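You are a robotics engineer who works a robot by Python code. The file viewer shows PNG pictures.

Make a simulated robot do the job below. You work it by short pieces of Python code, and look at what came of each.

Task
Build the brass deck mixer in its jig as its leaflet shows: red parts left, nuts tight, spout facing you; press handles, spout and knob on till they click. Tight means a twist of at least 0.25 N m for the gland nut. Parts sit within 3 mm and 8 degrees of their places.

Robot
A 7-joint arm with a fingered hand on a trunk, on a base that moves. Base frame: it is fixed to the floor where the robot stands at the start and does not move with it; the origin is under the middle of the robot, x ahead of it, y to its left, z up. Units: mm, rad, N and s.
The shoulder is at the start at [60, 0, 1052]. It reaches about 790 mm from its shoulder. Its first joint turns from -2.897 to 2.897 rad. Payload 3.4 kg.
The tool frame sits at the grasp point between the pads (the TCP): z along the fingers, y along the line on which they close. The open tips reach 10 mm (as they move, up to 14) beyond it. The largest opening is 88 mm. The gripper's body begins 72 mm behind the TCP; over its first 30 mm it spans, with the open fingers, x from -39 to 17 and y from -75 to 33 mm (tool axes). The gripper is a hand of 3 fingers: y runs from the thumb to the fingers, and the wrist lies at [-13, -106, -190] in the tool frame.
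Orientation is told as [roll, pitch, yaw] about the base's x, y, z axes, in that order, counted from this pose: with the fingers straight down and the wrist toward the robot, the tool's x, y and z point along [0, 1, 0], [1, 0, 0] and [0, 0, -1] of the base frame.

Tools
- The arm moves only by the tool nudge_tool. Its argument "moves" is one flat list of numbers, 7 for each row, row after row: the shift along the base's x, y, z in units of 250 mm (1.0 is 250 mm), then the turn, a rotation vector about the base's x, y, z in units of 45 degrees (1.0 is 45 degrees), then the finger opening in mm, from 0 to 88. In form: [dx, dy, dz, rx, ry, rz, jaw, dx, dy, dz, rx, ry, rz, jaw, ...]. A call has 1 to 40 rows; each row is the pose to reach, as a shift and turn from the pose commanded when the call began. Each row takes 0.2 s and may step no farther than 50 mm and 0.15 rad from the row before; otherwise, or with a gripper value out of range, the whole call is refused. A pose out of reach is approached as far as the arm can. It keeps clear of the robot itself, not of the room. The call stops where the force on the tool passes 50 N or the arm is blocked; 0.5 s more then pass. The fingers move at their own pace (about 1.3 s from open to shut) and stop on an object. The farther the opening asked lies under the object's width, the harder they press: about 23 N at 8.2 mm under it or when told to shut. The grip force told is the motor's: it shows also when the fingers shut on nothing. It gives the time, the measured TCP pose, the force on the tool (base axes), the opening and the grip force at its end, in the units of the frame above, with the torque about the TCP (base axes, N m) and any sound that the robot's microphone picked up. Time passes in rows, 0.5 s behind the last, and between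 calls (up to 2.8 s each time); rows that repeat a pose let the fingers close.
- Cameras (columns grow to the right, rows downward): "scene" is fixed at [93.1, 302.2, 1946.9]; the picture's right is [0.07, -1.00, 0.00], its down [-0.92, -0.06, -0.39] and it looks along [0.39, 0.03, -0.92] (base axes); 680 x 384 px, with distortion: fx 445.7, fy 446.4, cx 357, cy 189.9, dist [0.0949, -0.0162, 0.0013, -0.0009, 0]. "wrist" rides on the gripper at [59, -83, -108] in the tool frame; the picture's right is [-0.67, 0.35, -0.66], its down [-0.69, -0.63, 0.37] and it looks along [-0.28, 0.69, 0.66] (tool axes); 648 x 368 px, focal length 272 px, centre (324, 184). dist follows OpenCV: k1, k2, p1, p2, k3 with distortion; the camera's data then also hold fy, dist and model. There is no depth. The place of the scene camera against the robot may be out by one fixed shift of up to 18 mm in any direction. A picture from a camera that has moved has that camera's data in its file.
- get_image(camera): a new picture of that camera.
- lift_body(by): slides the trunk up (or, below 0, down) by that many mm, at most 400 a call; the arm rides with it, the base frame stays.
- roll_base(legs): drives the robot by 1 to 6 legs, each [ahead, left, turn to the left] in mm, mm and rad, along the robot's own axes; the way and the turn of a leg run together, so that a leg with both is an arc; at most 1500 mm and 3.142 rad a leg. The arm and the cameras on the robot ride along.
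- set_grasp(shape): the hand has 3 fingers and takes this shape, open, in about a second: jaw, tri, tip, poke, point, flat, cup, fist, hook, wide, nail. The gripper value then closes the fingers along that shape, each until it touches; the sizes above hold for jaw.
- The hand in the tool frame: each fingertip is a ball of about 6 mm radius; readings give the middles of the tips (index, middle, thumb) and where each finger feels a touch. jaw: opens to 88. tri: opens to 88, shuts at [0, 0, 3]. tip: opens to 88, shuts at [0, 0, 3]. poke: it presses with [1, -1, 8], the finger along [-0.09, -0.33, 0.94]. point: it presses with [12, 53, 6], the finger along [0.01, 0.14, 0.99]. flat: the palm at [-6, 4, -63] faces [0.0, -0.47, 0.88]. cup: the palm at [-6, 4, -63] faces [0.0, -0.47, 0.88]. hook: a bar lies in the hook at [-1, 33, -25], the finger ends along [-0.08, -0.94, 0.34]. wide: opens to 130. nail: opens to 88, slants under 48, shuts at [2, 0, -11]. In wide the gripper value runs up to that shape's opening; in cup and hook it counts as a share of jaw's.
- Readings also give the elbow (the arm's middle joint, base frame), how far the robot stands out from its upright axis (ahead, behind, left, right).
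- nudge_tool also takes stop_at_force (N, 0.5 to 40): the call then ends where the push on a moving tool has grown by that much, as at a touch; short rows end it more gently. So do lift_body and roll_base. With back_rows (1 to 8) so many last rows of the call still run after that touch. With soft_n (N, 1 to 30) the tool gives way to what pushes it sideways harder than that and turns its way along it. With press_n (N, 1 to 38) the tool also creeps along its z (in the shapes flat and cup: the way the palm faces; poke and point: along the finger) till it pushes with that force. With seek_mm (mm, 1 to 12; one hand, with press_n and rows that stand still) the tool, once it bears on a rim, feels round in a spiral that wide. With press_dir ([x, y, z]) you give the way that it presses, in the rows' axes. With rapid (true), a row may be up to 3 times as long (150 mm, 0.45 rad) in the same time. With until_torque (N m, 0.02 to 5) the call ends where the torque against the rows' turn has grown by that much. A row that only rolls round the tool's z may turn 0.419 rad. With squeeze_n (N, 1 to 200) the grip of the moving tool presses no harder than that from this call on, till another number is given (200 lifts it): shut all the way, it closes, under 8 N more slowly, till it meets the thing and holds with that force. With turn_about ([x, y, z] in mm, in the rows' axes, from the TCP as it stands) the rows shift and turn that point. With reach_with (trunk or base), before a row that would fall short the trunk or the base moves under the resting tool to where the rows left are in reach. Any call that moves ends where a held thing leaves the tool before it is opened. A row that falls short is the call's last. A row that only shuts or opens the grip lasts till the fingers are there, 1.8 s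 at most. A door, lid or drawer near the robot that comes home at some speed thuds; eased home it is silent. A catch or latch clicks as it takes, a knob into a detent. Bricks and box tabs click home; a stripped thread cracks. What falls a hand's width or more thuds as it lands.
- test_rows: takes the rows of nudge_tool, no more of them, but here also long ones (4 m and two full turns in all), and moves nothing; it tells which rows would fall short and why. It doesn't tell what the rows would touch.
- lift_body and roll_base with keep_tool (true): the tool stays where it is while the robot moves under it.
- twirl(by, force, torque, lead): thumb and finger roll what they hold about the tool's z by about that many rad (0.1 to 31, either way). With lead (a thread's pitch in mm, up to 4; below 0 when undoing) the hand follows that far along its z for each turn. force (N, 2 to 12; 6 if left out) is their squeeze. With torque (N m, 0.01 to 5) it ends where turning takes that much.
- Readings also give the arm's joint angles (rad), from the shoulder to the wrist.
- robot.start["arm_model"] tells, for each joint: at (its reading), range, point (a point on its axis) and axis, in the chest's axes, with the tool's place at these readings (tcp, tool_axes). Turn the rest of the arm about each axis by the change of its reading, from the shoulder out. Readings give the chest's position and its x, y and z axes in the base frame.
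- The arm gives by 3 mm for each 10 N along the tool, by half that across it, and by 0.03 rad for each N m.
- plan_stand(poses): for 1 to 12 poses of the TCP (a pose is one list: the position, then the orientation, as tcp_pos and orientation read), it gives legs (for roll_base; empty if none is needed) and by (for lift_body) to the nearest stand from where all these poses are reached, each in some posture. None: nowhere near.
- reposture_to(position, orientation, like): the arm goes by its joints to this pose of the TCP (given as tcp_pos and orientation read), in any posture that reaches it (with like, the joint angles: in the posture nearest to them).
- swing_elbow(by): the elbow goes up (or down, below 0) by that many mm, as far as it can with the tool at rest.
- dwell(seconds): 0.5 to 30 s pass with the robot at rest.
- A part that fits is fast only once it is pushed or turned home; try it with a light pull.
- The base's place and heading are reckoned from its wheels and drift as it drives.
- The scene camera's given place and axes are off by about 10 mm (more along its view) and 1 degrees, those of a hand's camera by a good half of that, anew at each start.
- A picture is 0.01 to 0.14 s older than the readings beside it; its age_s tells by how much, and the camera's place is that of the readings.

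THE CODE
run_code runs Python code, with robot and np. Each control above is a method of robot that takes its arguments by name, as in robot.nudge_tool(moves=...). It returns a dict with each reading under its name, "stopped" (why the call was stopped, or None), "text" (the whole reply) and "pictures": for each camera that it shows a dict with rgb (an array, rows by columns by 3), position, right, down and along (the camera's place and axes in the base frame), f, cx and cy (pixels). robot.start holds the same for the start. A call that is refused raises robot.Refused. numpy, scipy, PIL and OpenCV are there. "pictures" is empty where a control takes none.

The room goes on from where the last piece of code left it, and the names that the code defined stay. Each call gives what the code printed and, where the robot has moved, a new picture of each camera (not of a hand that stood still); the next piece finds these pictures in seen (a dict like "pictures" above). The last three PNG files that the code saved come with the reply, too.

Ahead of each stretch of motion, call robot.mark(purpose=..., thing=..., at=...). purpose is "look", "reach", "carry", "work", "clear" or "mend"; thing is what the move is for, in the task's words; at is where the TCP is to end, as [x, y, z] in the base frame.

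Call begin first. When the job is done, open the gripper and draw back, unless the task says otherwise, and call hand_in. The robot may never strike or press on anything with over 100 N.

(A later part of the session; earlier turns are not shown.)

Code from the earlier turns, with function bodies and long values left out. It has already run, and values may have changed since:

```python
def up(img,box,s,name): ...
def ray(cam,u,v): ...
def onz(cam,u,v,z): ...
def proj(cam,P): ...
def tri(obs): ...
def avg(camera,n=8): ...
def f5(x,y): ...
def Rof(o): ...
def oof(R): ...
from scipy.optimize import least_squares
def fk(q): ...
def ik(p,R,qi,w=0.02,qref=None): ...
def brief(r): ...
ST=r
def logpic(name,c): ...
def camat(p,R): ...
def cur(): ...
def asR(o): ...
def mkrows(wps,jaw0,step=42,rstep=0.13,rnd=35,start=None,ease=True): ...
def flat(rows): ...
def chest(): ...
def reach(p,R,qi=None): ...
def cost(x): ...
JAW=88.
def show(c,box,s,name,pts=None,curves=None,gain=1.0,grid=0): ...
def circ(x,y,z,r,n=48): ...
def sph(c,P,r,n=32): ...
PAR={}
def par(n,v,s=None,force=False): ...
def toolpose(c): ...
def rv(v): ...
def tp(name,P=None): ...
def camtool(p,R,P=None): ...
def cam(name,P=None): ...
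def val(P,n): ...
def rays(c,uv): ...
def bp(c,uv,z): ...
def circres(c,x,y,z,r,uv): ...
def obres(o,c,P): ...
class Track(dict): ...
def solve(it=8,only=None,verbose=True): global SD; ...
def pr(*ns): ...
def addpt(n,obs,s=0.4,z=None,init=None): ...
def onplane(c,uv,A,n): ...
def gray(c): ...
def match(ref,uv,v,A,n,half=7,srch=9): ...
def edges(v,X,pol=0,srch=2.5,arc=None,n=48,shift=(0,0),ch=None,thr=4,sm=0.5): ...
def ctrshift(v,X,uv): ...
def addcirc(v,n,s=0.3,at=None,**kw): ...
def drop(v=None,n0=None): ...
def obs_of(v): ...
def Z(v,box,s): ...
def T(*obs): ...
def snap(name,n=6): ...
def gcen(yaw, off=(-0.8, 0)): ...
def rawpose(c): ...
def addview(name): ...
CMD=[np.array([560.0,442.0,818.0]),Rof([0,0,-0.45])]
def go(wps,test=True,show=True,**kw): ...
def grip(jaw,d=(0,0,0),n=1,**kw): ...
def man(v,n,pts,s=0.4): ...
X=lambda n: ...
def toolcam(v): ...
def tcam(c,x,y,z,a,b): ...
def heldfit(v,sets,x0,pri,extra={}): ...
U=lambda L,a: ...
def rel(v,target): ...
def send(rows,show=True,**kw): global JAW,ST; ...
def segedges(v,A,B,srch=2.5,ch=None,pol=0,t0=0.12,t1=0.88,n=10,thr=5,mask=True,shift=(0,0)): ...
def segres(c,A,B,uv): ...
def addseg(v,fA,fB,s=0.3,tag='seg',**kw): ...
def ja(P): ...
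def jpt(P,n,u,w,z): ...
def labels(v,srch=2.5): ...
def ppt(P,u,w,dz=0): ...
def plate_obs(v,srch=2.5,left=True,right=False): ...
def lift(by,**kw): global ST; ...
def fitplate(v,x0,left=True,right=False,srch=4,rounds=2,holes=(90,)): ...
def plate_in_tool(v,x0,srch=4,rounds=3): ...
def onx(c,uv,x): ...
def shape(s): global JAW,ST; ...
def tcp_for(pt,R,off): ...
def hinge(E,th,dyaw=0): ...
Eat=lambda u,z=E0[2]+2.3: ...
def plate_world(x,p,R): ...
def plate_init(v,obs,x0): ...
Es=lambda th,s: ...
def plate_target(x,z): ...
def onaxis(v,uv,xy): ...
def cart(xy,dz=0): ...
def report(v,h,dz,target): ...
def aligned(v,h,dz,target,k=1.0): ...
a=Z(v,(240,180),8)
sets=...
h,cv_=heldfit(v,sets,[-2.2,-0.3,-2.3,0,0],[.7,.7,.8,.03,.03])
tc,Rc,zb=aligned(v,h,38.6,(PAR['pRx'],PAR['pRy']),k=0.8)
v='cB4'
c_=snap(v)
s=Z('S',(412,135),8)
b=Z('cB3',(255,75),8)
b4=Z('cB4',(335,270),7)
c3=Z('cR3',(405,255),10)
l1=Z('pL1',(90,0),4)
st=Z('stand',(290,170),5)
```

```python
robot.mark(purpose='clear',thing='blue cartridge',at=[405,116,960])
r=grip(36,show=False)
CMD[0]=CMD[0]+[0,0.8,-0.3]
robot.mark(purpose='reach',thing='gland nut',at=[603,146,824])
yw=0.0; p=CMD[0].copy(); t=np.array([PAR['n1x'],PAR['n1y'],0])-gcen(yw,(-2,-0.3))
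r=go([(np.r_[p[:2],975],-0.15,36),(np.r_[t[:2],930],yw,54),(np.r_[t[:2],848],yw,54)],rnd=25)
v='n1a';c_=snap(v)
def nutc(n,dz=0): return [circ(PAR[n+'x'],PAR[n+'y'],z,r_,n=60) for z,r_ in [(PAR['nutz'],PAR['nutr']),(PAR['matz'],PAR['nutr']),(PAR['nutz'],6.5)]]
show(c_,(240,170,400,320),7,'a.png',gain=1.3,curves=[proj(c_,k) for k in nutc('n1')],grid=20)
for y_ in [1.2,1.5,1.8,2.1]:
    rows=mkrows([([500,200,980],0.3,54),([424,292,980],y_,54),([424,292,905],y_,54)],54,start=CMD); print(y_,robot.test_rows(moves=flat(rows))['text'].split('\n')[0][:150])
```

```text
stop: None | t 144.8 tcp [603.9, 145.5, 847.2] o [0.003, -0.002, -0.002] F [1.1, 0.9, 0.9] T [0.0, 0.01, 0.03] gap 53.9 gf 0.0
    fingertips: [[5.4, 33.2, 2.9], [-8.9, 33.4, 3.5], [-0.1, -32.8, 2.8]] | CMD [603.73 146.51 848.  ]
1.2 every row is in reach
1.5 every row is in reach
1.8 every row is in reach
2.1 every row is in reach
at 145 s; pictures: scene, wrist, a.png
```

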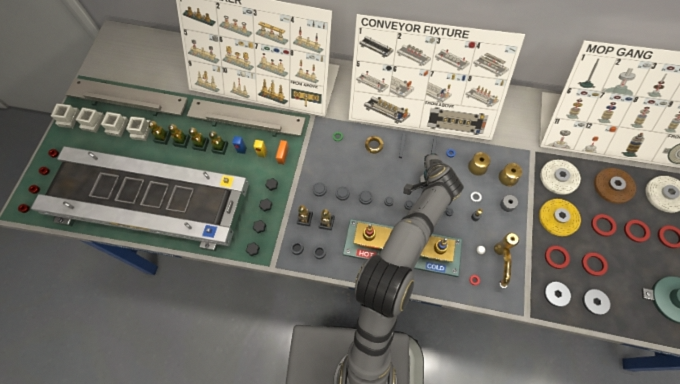

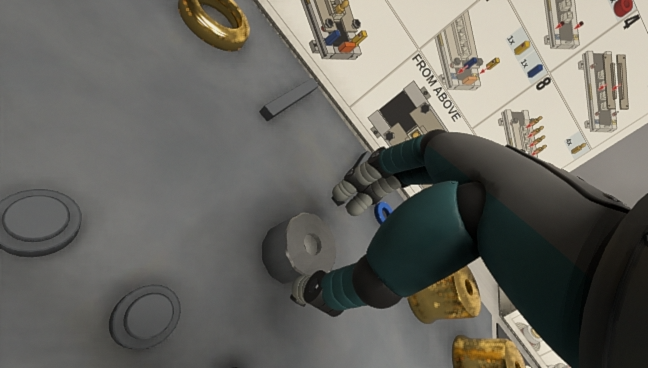

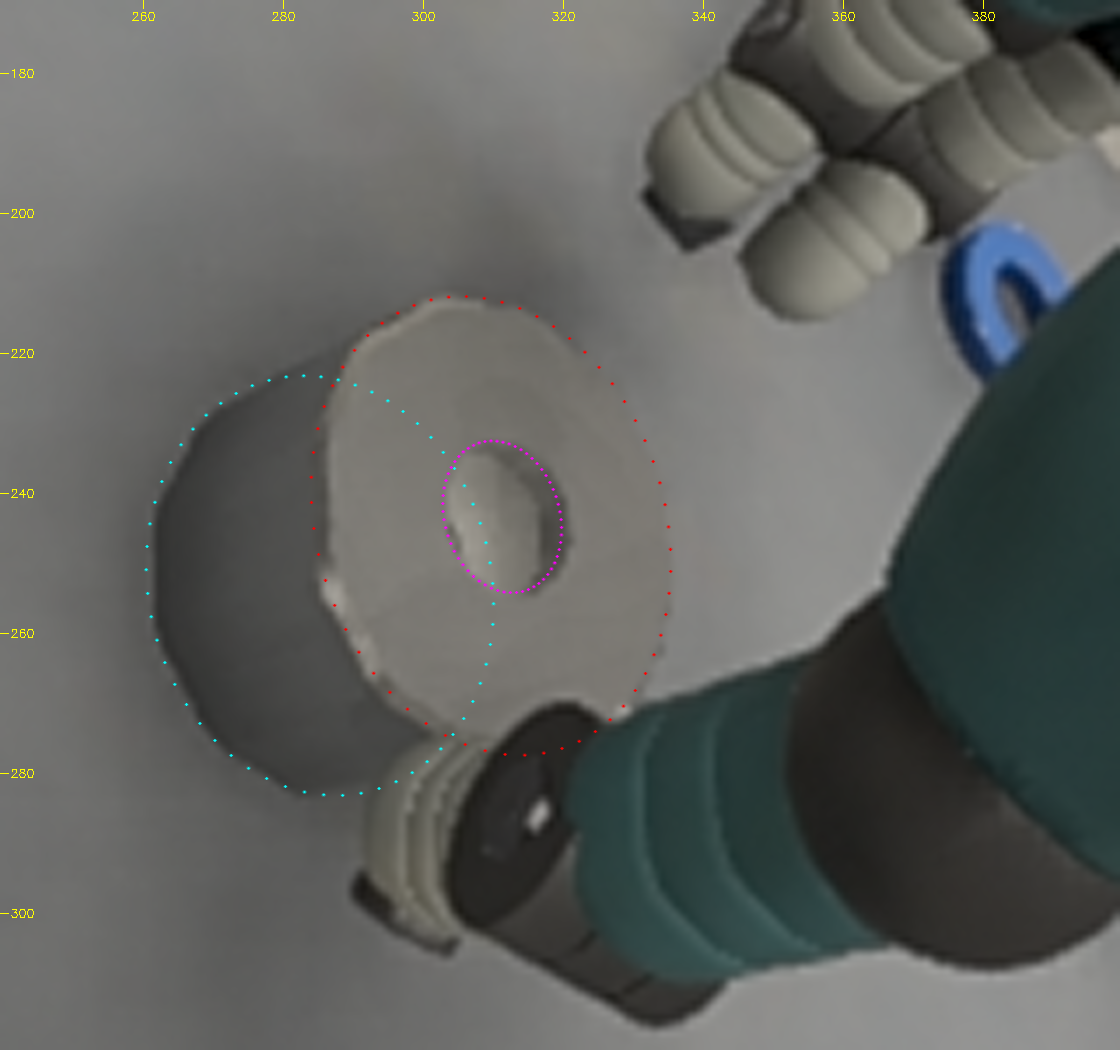

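```python
a=Z(v,(240,170),7); par('nuth',6.5)
man(v,('n1x','n1y','nutz','nuth'),[a(447,505),a(460,455),a(495,441),a(545,470),a(571,530),a(558,578),a(525,596),a(475,570)])
man(v,('n1x','n1y','matz','nutr'),[a(152,560),a(165,490),a(200,428),a(170,665),a(220,745),a(320,796)])
solve(it=3,verbose=False); pr('n1x','n1y','nutz','nuth','nutr')
t=rel(v,np.array([PAR['n1x'],PAR['n1y'],PAR['nutz']-9+3])-gcen(yw,(-1.8,-0.3)))
r=go([(t,yw,54)],step=12,show=False)
assert not r['stopped']
r=grip(0,squeeze_n=16)
assert 28<r['finger_gap']<38
robot.mark(purpose='carry',thing='gland nut',at=[423,292,905])
p=CMD[0].copy(); y0=yw; yw=1.5; t=np.array([PAR['pLx'],PAR['pLy'],965])-gcen(yw,(-1.8,-0.3))
r=go([(p+[0,0,70],y0+0.1,0),([520,220,985],0.8,0),(t+[0,0,14],yw,0),(t,yw,0)],step=38,rnd=30); print(r['joint angles'],r['elbow'])
v='n1b';c_=snap(v); labels(v); solve(it=3,verbose=False)
show(cam(v),(210,170,400,320),7,'a.png',gain=1.4,curves=[proj(cam(v),k) for k in [circ(*X(('pLx','pLy','topz','topr')))]+cart((PAR['pLx'],PAR['pLy']),54.5)[2:]],grid=20)
```

```text
n1x=603.5±0.7  n1y=144.4±0.6  nutz=830.4±1.1  nuth=6.703±0.12  nutr=19.58±0.21
stop: None | t 147.3 tcp [603.3, 147.9, 824.1] o [0.001, -0.002, -0.002] F [-0.3, 0.4, -0.9] T [0.02, 0.02, 0.0] gap 33.5 gf 11.9
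    mean force: [-0.05, 0.1, 0.08] | fingertips: [[4.3, 21.5, 3.1], [-10.1, 22.3, 2.4], [-0.5, -24.3, 1.8]] | touch: [[4.1, 17.6, 3.6], [-8.3, 17.7, 2.5], [0.4, -19.7, 2.1]] | CMD [604.06 147.1  824.87]
stop: None | t 150.7 tcp [422.0, 290.9, 965.1] o [0.0, -0.001, 1.5] F [0.2, 0.0, -2.2] T [0.01, 0.02, -0.01] gap 30.4 gf 15.7
    fingertips: [[5.3, 20.4, 3.5], [-9.7, 20.4, 3.7], [-0.5, -24.3, 1.8]] | touch: [[5.5, 17.5, 2.6], [-8.7, 17.8, 3.3], [0.0, -20.8, 3.0]] | CMD [422.31 292.33 965.  ]
[0.082, 0.033, -0.187, 1.817, 0.644, 1.466, -1.895] [133.1, 264.5, 1208.1]
at 151 s; pictures: scene, wrist, a.png
```

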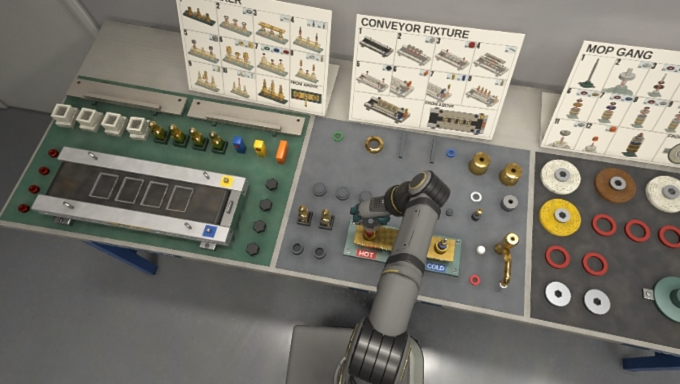

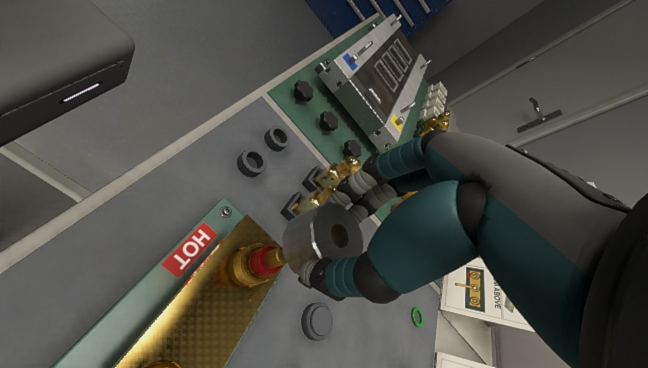

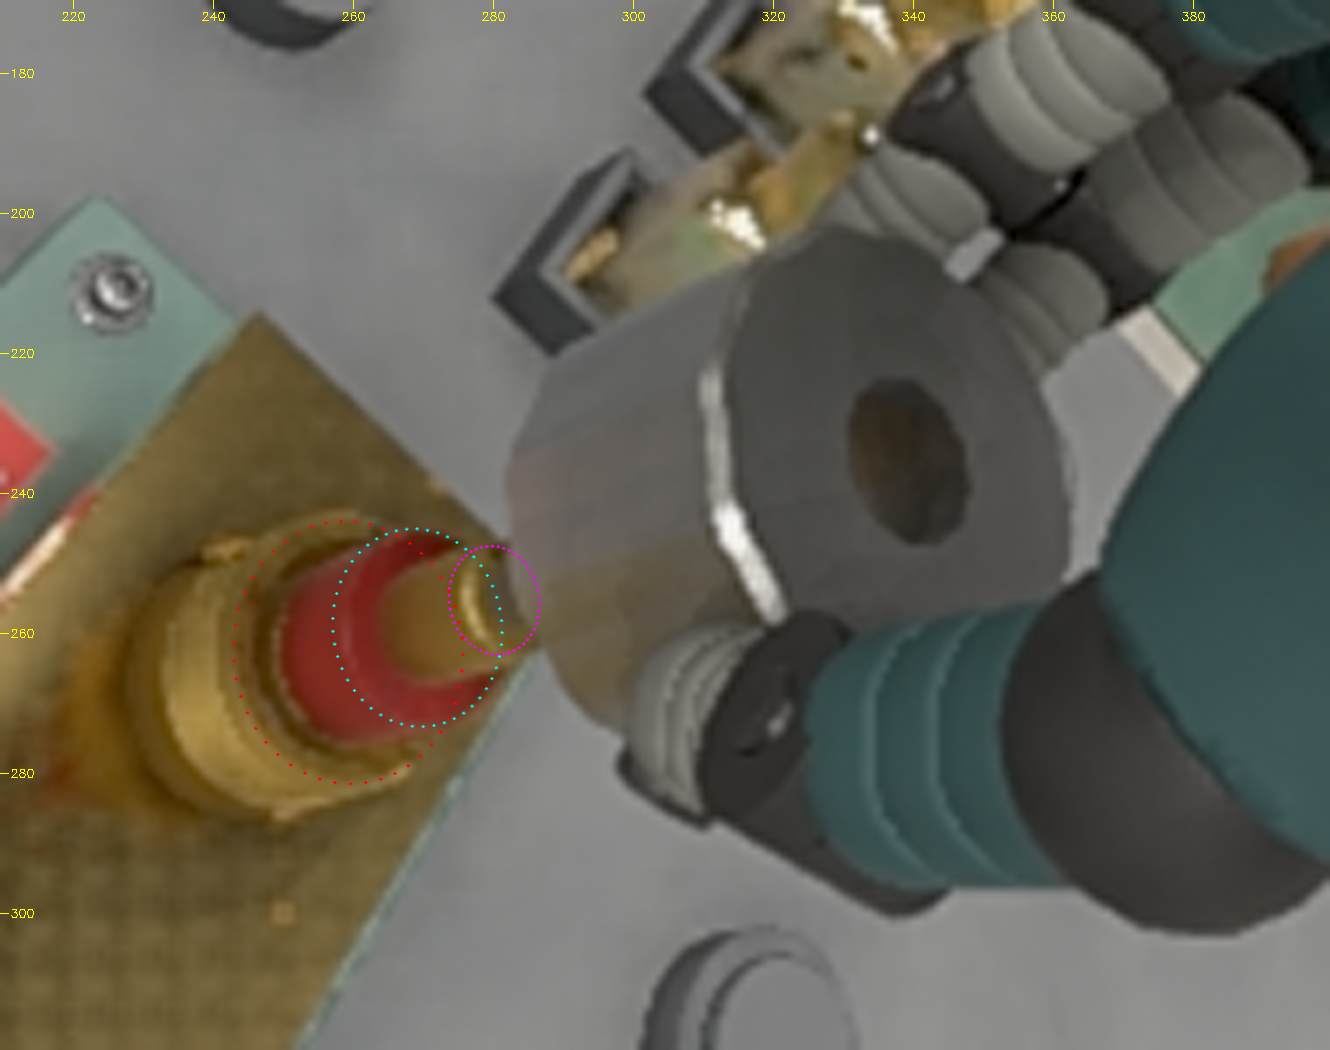

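```python
a=Z(v,(210,170),7)
man(v,('pLx','pLy','topz','borer'),[a(258,650),a(272,585),a(310,545),a(280,725),a(340,763)],s=0.5)
solve(it=3,verbose=False)
def worldfit(v,sets,xy0,extra={}):
    c=cam(v); en=list(extra)
    def f(x):
        E=dict(zip(en,x[2:])); g=lambda n:E[n] if isinstance(n,str) else (n(E) if callable(n) else n)
        return np.concatenate([circres(c,x[0],x[1],g(z),g(r_),np.array(uv))/(0.3*np.sqrt(max(1,len(uv)/6))) for z,r_,uv in sets]+[[(E[n]-extra[n][0])/extra[n][1] for n in en]])
    s=least_squares(f,np.r_[xy0,[extra[n][0] for n in en]],loss='soft_l1',f_scale=1.5); sd=np.sqrt(np.diag(np.linalg.inv(s.jac.T@s.jac)))
    E=dict(zip(en,s.x[2:])); g=lambda n:E[n] if isinstance(n,str) else (n(E) if callable(n) else n)
    print('world',s.x[:2],{k:round(float(w),2) for k,w in E.items()},'sd',sd,'chi',round(2*s.cost,1))
    return s.x,[proj(c,circ(s.x[0],s.x[1],g(z),g(r_),n=60)) for z,r_,uv in sets]
w,cw=worldfit(v,[('z',10,U([(344,630),(362,570),(410,538),(368,700),(420,722)],a)),(lambda E:E['z']+15.5,5.7,U([(460,600),(472,560),(483,648)],a)),(lambda E:E['z']-13.6,10,U([(281,655),(292,605),(300,715),(345,745)],a))],[PAR['pLx'],PAR['pLy']],dict(z=(897,0.5)))
sets=[(0,6.7,U([(848,440),(862,392),(892,378),(935,398),(968,470),(958,522),(920,543),(870,508)],a)),(0.5,19.3,U([(700,400),(742,272),(830,228),(905,240),(1040,385),(1072,500),(1066,570),(712,517),(762,615)],a)),(26,19.3,U([(504,490),(520,420),(552,360),(515,580),(550,670),(600,725)],a))]
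h,cv_=heldfit(v,sets,[-1.8,-1,-6,0,0],[1,1,1,.03,.03])
B,axs,d=report(v,h,26,(PAR['pLx'],PAR['pLy']))
show(cam(v),(210,170,400,320),7,'a.png',gain=1.4,curves=cv_+cw)
```

```text
world [425.7  292.52] {'z': 896.53} sd [0.26 0.29 0.61] chi 15.8
held [-0.83 -1.55 -6.92] tilt [-7.57 -0.4 ] {} sd [0.19 0.24 0.31] [7.94 8.32] chi 39.9
end at [422.83 290.12 945.74] axis [    2.    10. -1000.] shift [1.29 1.73]
at 151 s; pictures: a.png
```

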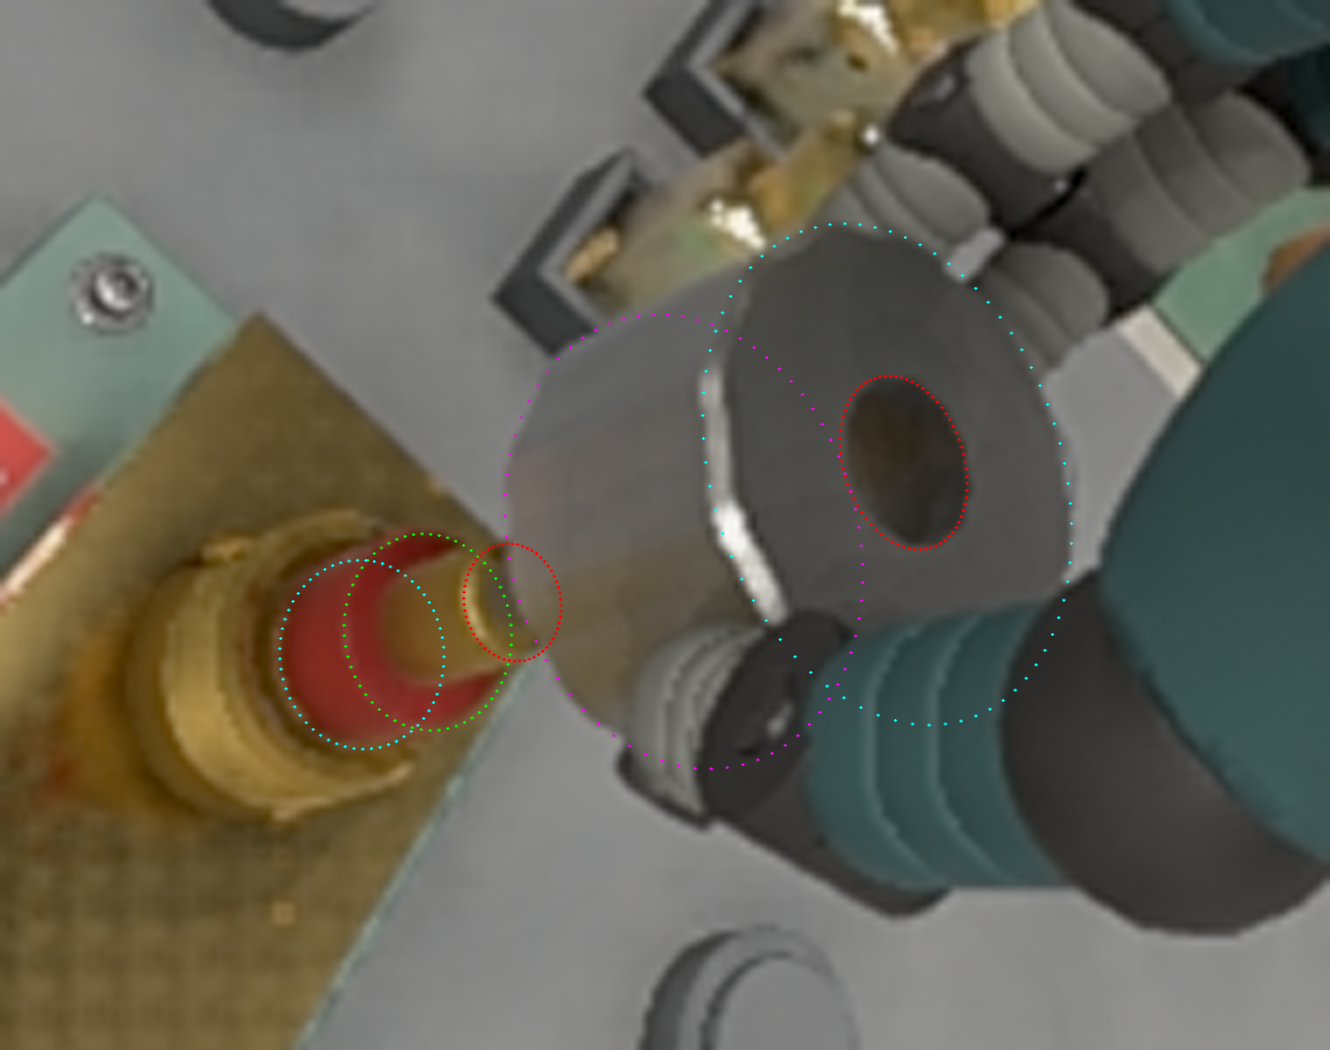

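```python
tc,Rc,zb=aligned(v,h,26,(425.1,292.3),k=0.5); tc2,_,_=aligned(v,h,26,(PAR['pLx']+0.2,PAR['pLy']),k=0.5)
r=go([(tc+[0,0,-6],Rc,0),(tc+[0,0,889-zb],Rc,0),(tc2+[0,0,885-zb],Rc,0),(tc2+[0,0,872-zb],Rc,0)],step=8,rnd=1,stop_at_force=4)
v='n1c';c_=snap(v); labels(v); solve(it=3,verbose=False); B,axs,d=report(v,h,26,(PAR['pLx'],PAR['pLy']))
show(cam(v),(240,170,420,320),7,'a.png',gain=1.4)
```

```text
stop: stopped in row 9: the force on the tool changed by as much as was asked; the commanded pose now lies on the row's line, as far along as the tool got | t 153.8 tcp [424.4, 294.5, 912.3] o [0.0, 0.006, 1.499] F [-1.1, 0.0, -0.1] T [0.0, 0.0, 0.01] gap 30.7 gf 16.5
    fingertips: [[5.3, 20.4, 3.5], [-9.0, 21.3, 2.7], [0.0, -25.1, 3.2]] | touch: [[5.0, 18.1, 3.3], [-7.7, 18.0, 2.8], [0.2, -20.8, 2.3]] | CMD [424.61 294.61 912.28]
end at [425.17 292.95 892.91] axis [    2.     1. -1000.] shift [-1.2  -0.92]
at 154 s; pictures: scene, wrist, a.png
```

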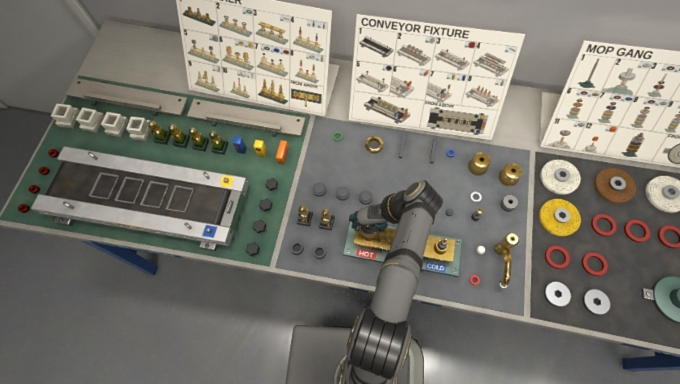

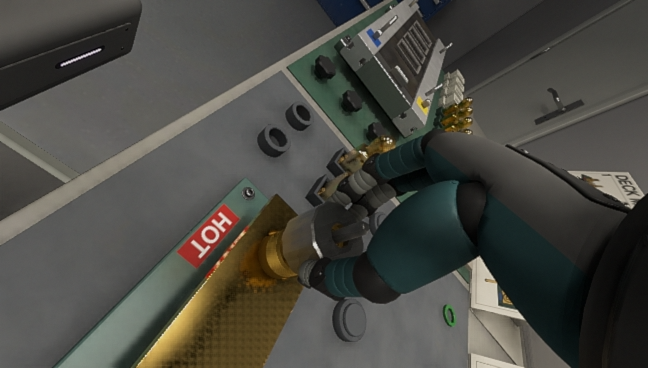

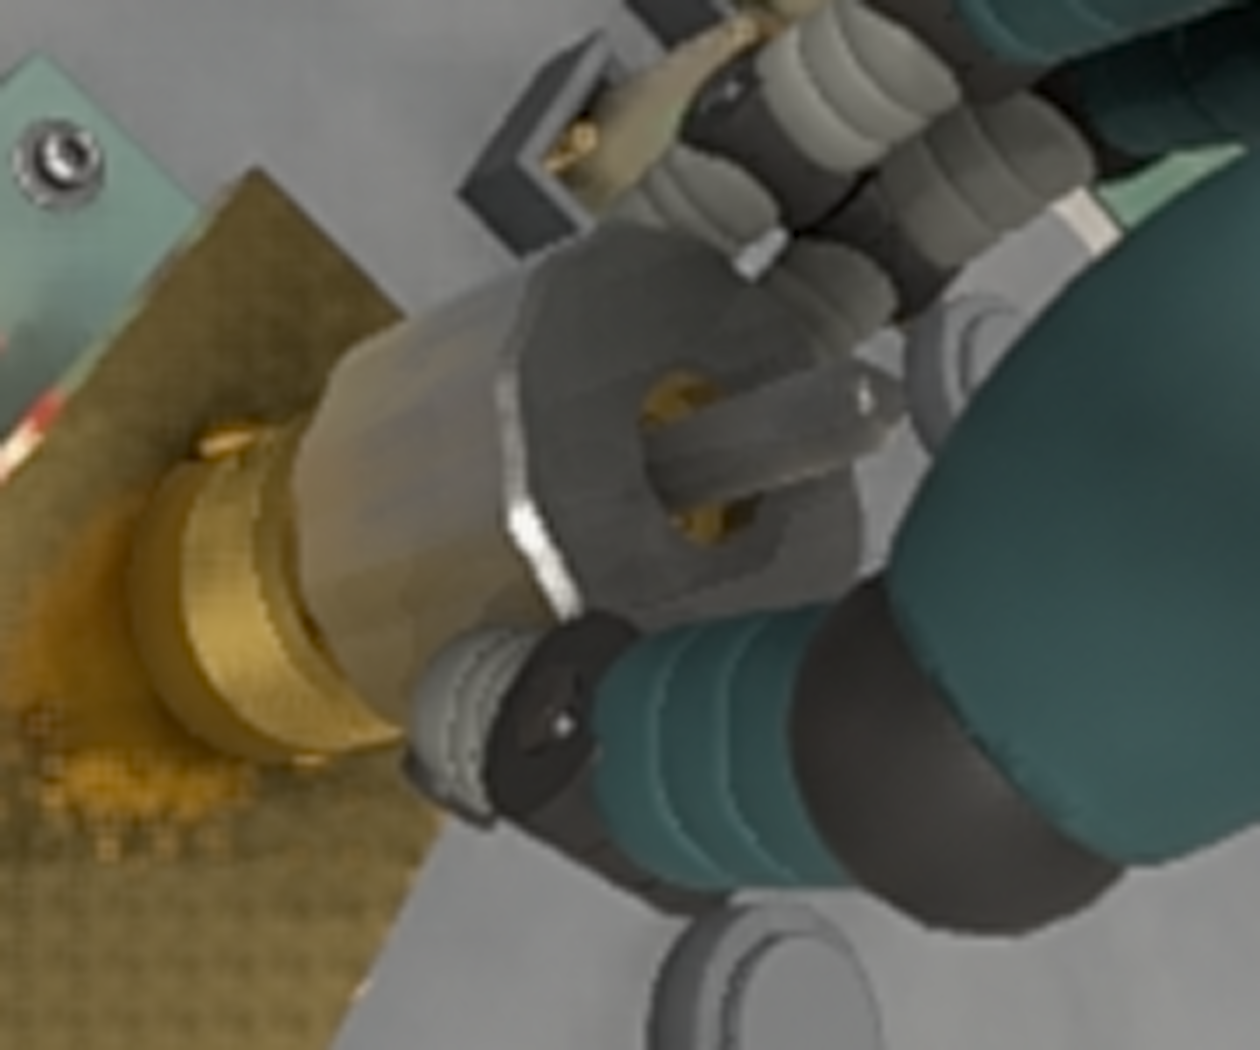

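```python
a=Z(v,(240,170),7)
sets=[(0,6.5,U([(638,440),(652,392),(682,372),(765,500),(750,530),(712,546),(662,510)],a)),(0.5,19.3,U([(497,400),(530,272),(622,224),(700,242),(862,510),(858,570),(505,517),(560,615)],a)),(26,19.3,U([(294,490),(308,420),(335,362),(303,580),(340,670),(392,725)],a))]
h2,cv_=heldfit(v,sets,h[:5],[.5,.5,.5,.02,.02]); B,axs,d=report(v,h2,3,(PAR['pLx'],PAR['pLy']))
c_=cam(v)
for z in (934.5,935.5,936.5): print(z,bp(c_,a(876,395)[1:],z))
for z in (912,): print('collar far edge',bp(c_,[a(678,385)[1:],a(715,535)[1:]],z))
show(c_,(320,205,380,260),18,'a.png',gain=1.8,curves=[cv_[0],proj(c_,circ(425.2,292.5,912.3,5.7))])
```

```text
held [-0.52 -1.88 -7.61] tilt [ 2.97 12.06] {} sd [0.17 0.23 0.31] [8.   7.34] chi 43.6
end at [424.75 292.6  916.6 ] axis [  -11.    -9. -1000.] shift [-0.77 -0.57]
934.5 [[427.34 296.03 934.5 ]]
935.5 [[426.48 295.05 935.5 ]]
936.5 [[425.63 294.07 936.5 ]]
collar far edge [[425.79 303.27 912.  ]
 [434.12 293.99 912.  ]]
at 154 s; pictures: a.png
```

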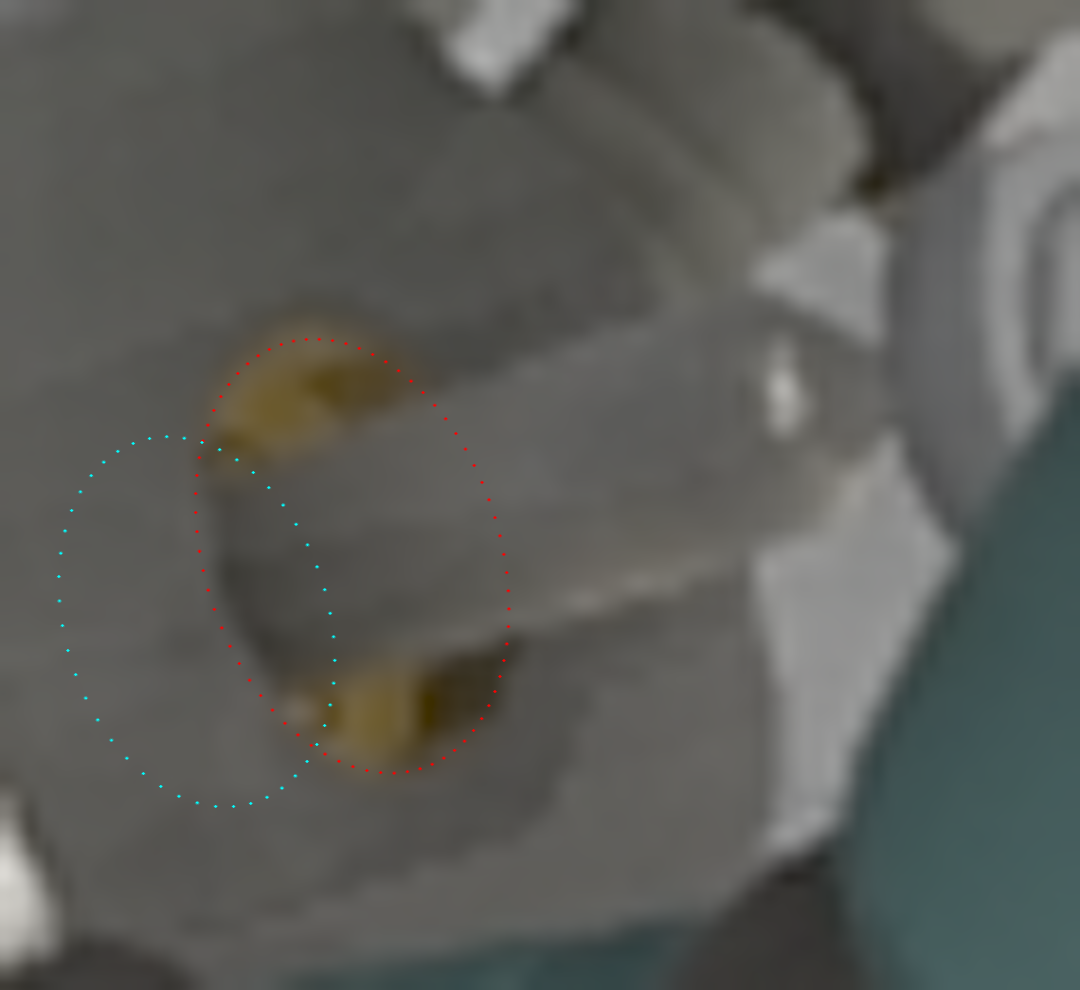

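```python
robot.mark(purpose='work',thing='gland nut',at=[424,293,900])
r=grip(0,n=3,press_n=5,seek_mm=2)
v='n1d';c_=snap(v); labels(v); solve(it=3,verbose=False); B,axs,d=report(v,h2,26,(PAR['pLx'],PAR['pLy']))
show(cam(v),(240,170,420,320),7,'a.png',gain=1.4)
```

```text
stop: stopped in row 3: it sank and bears again, or is held from two sides; the commanded pose is now the measured one | t 157.9 tcp [422.8, 294.2, 902.6] o [-0.007, -0.024, 1.503] F [-1.9, -0.9, 1.6] T [-0.02, 0.01, -0.04] gap 30.9 gf 16.4
    mean force: [-1.03, -0.31, 1.38] | fingertips: [[5.7, 20.8, 3.1], [-8.2, 20.0, 2.8], [-0.2, -24.4, 2.5]] | touch: [[5.2, 17.9, 3.7], [-7.5, 16.8, 2.9], [-0.5, -21.0, 2.8]] | the tool went since the first touch: [-1.8, -0.7, -9.0] | CMD [422.8 294.2 902.6]
end at [423.09 292.28 883.74] axis [   -4.    20. -1000.] shift [ 0.71 -0.23]
at 158 s; pictures: scene, wrist, a.png
```

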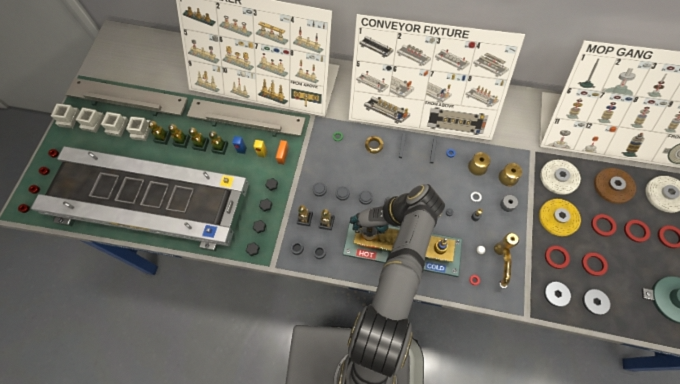

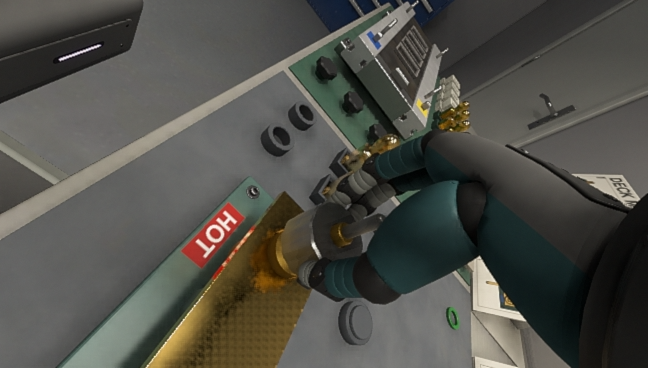

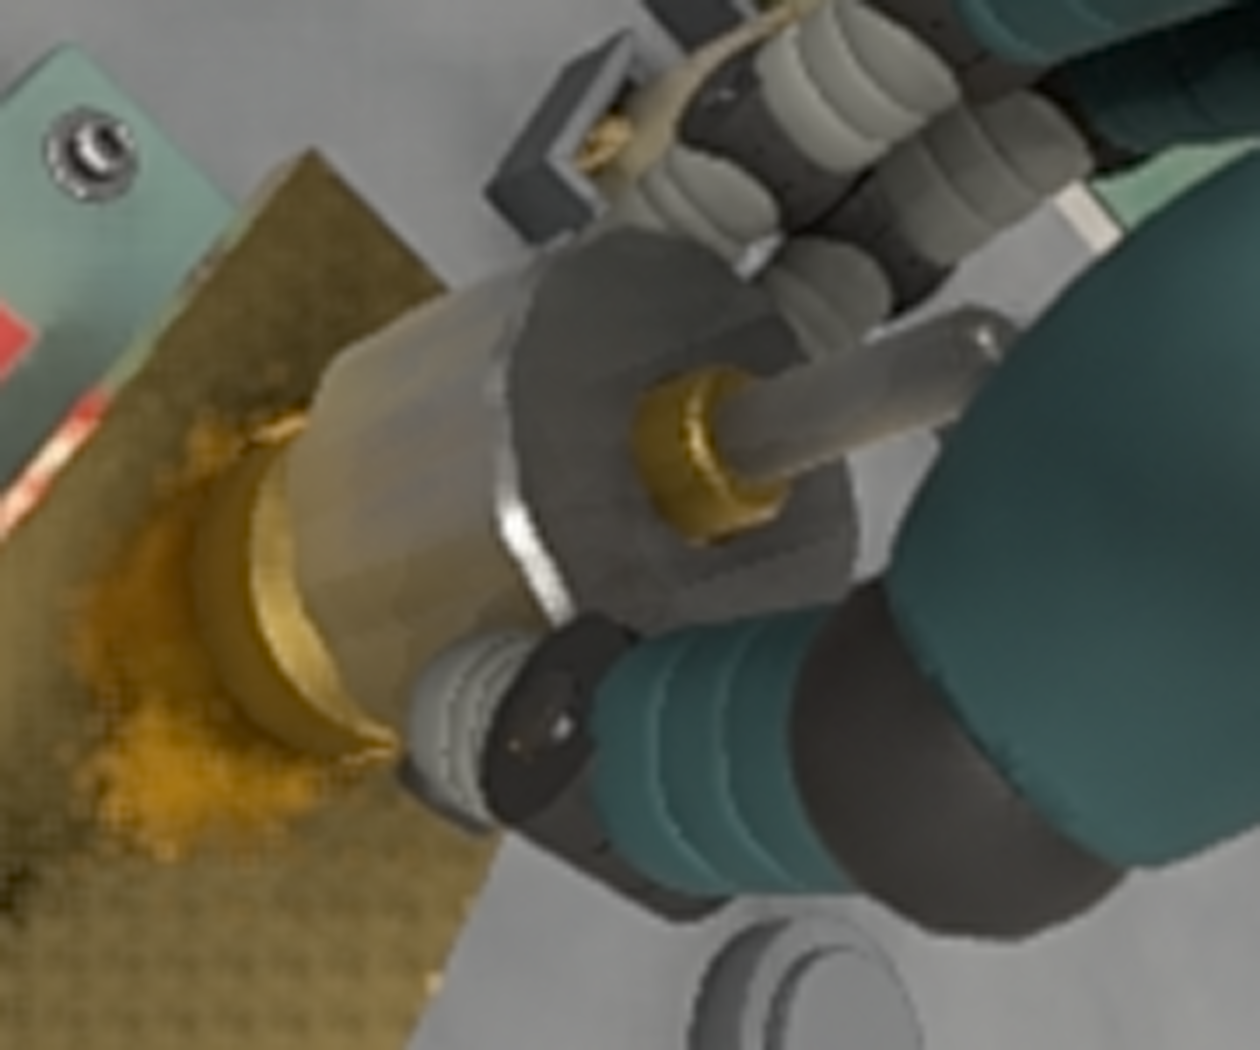

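```python
CMD[1]=Rof(ST['orientation'])
a=Z(v,(240,170),7)
sets=[(0,6.5,U([(634,440),(648,392),(678,374),(745,532),(708,546),(658,510)],a)),(0.5,19.3,U([(487,400),(528,275),(615,230),(690,243),(857,510),(853,570),(497,517),(553,615)],a)),(26,19.3,U([(286,490),(304,420),(332,362),(297,580),(335,670),(385,722)],a))]
h3,cv_=heldfit(v,sets,h2[:5],[.7,.7,.7,.02,.02]); B,axs,d=report(v,h3,26,(PAR['pLx'],PAR['pLy']))
c_=cam(v); p,R=tp(v); print(p,oof(R)*1000)
show(c_,(255,190,395,300),9,'a.png',gain=1.5,curves=cv_+[proj(c_,circ(PAR['pLx'],PAR['pLy'],z,14.55,n=80)) for z in (861.5,871,883)])
```

```text
held [-0.2  -2.35 -7.55] tilt [ 0.95 12.84] {} sd [0.19 0.24 0.35] [8.49 7.64] chi 48.0
end at [422.72 291.89 883.67] axis [   -5.    22. -1000.] shift [1.09 0.16]
[422.87 293.84 902.17] [  -6.54  -22.54 1503.12]
at 158 s; pictures: a.png
```

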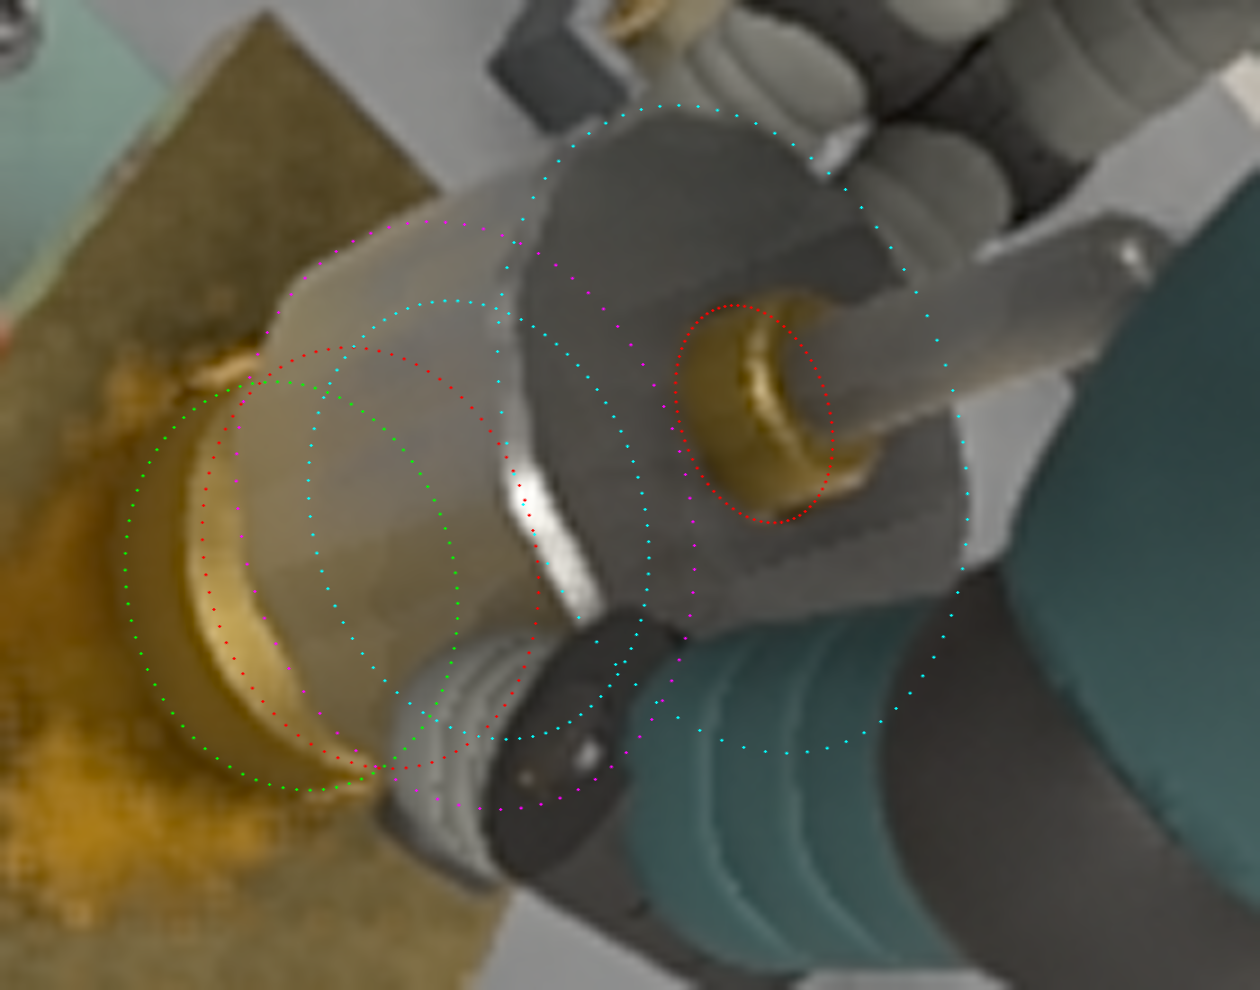

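```python
tc,Rc,zb=aligned(v,h3,26,(PAR['pLx'],PAR['pLy']),k=0.9); print(tc-CMD[0],oof(Rc))
r=go([(tc,Rc,0)],step=1,rstep=0.015,hold=3,press_n=4)
v='n1e';c_=snap(v); labels(v); solve(it=3,verbose=False); B,axs,d=report(v,h3,26,(PAR['pLx'],PAR['pLy']))
show(cam(v),(255,190,395,300),9,'a.png',gain=1.5)
```

```text
[ 1.01  0.52 -0.04] [-0.01 -0.    1.5 ]
stop: None | t 159.2 tcp [423.1, 294.3, 902.4] o [-0.009, -0.005, 1.5] F [-4.5, -0.9, 2.8] T [0.07, 0.01, -0.01] gap 30.9 gf 16.6
    mean force: [-3.87, -0.96, 2.98] | fingertips: [[5.7, 20.8, 3.1], [-8.2, 20.0, 2.8], [-0.2, -24.4, 2.5]] | touch: [[4.7, 17.2, 2.9], [-7.3, 17.4, 3.4], [0.0, -21.2, 2.7]] | CMD [423.81 294.72 902.4 ]
end at [423.39 291.59 883.63] axis [   -3.     4. -1000.] shift [0.56 0.56]
at 159 s; pictures: scene, wrist, a.png
```

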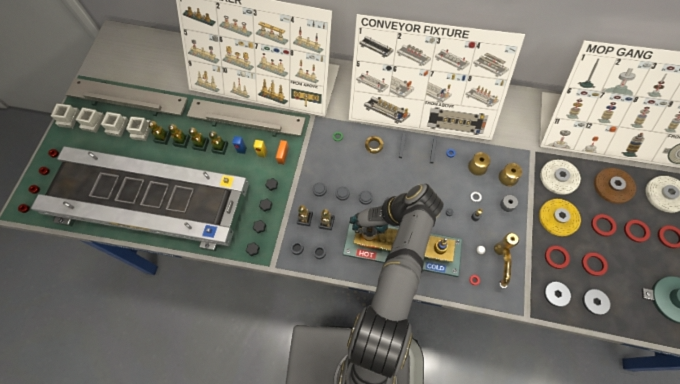

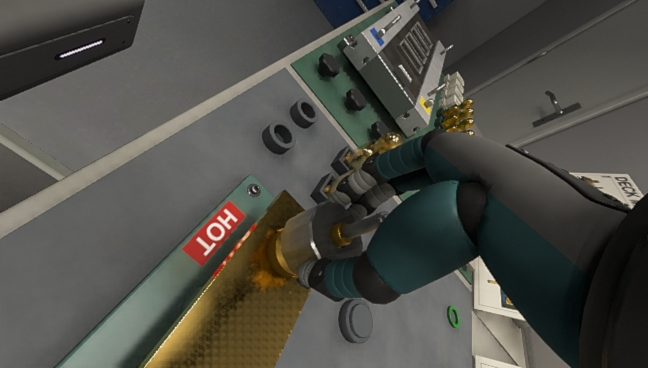

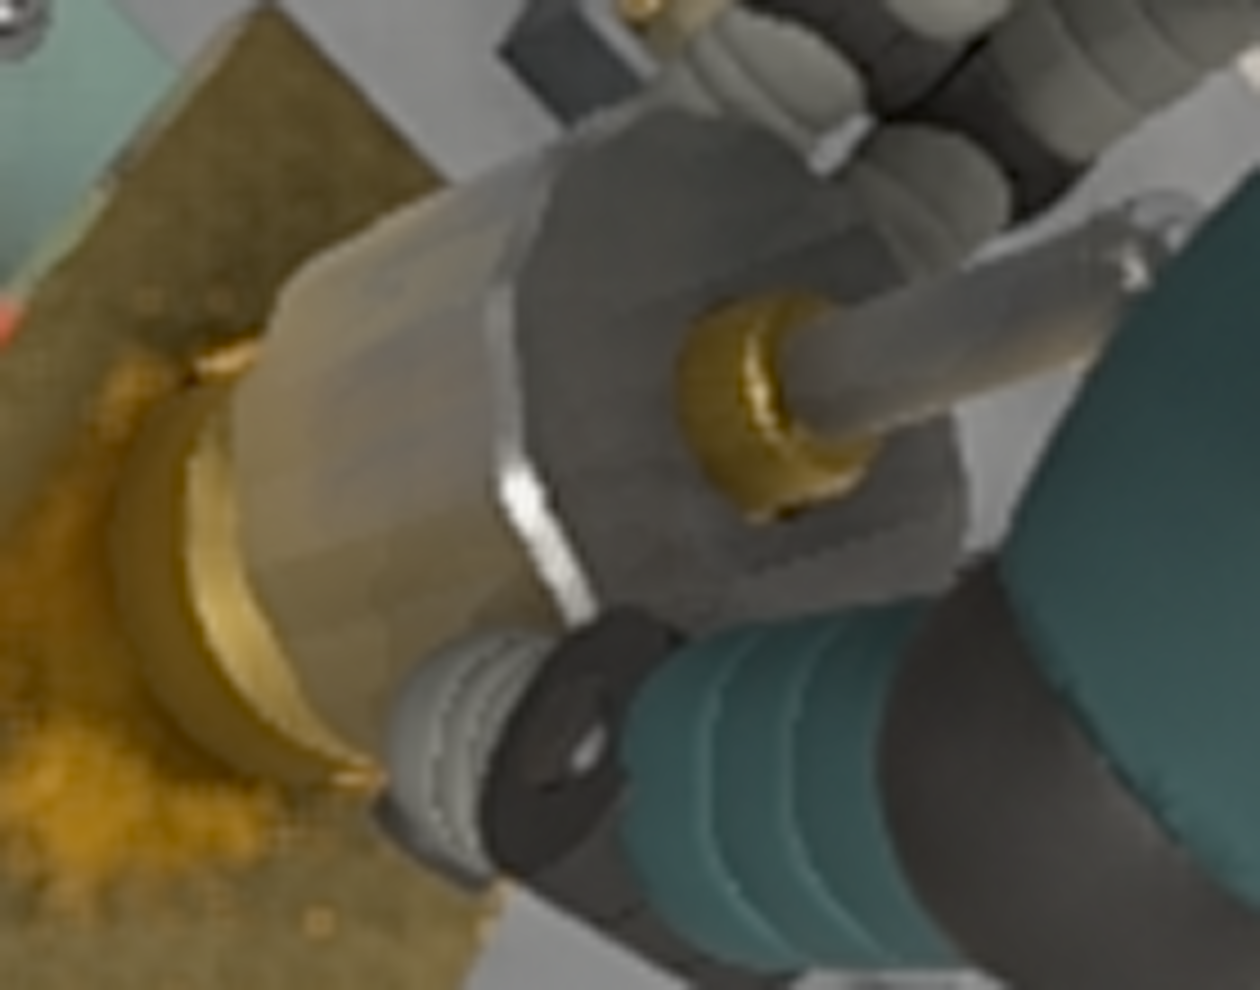

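```python
def turn(ang,cen,d=(0,0,0),rs=0.14,dz=0,hold=0,**kw):
    """turn about the vertical through the tool point cen; d: shift blended in over the first rows"""
    n=int(np.ceil(abs(ang)/rs)); c0=CMD[1]@np.array([cen[0],cen[1],0]); rows=[]
    for i in range(1,n+1):
        a_=ang*i/n; s_=c0-rv([0,0,a_])@c0+np.array(d)*min(1,i/2)+[0,0,dz*i/n]
        rows.append(np.r_[s_/250,0,0,a_/(np.pi/4),JAW])
    rows=np.array(rows+[rows[-1]]*hold); t=robot.test_rows(moves=flat(rows))
    if 'every row is in reach' not in t['text']: print(t['text']); raise RuntimeError('reach')
    return send(rows,**kw)
NC=(-0.9,-1.6)
r=turn(-1.5,NC,d=(-1.1,-0.3,0),press_n=3,until_torque=0.3); print(r['joint angles'],r['elbow'])
v='n1f';c_=snap(v); labels(v); solve(it=3,verbose=False); B,axs,d=report(v,h3,26,(PAR['pLx'],PAR['pLy']))
show(cam(v),(255,190,395,300),9,'a.png',gain=1.5)
```

```text
stop: None | t 162.2 tcp [426.3, 294.3, 902.7] o [-0.009, -0.011, 0.005] F [-0.8, 1.1, 3.0] T [-0.03, -0.09, 0.04] gap 30.0 gf 15.9
    fingertips: [[5.2, 19.8, 2.6], [-7.8, 21.0, 2.6], [0.6, -24.8, 2.7]] | touch: [[4.1, 17.0, 3.6], [-6.7, 17.0, 2.8], [0.2, -20.9, 2.9]] | CMD [425.09 293.67 902.7 ]
[0.4, -0.394, 0.363, 2.414, 0.323, 0.461, -0.269] [30.2, 316.5, 1199.0]
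end at [423.03 293.13 883.83] axis [    9.     2. -1000.] shift [ 0.94 -0.98]
at 162 s; pictures: scene, wrist, a.png
```

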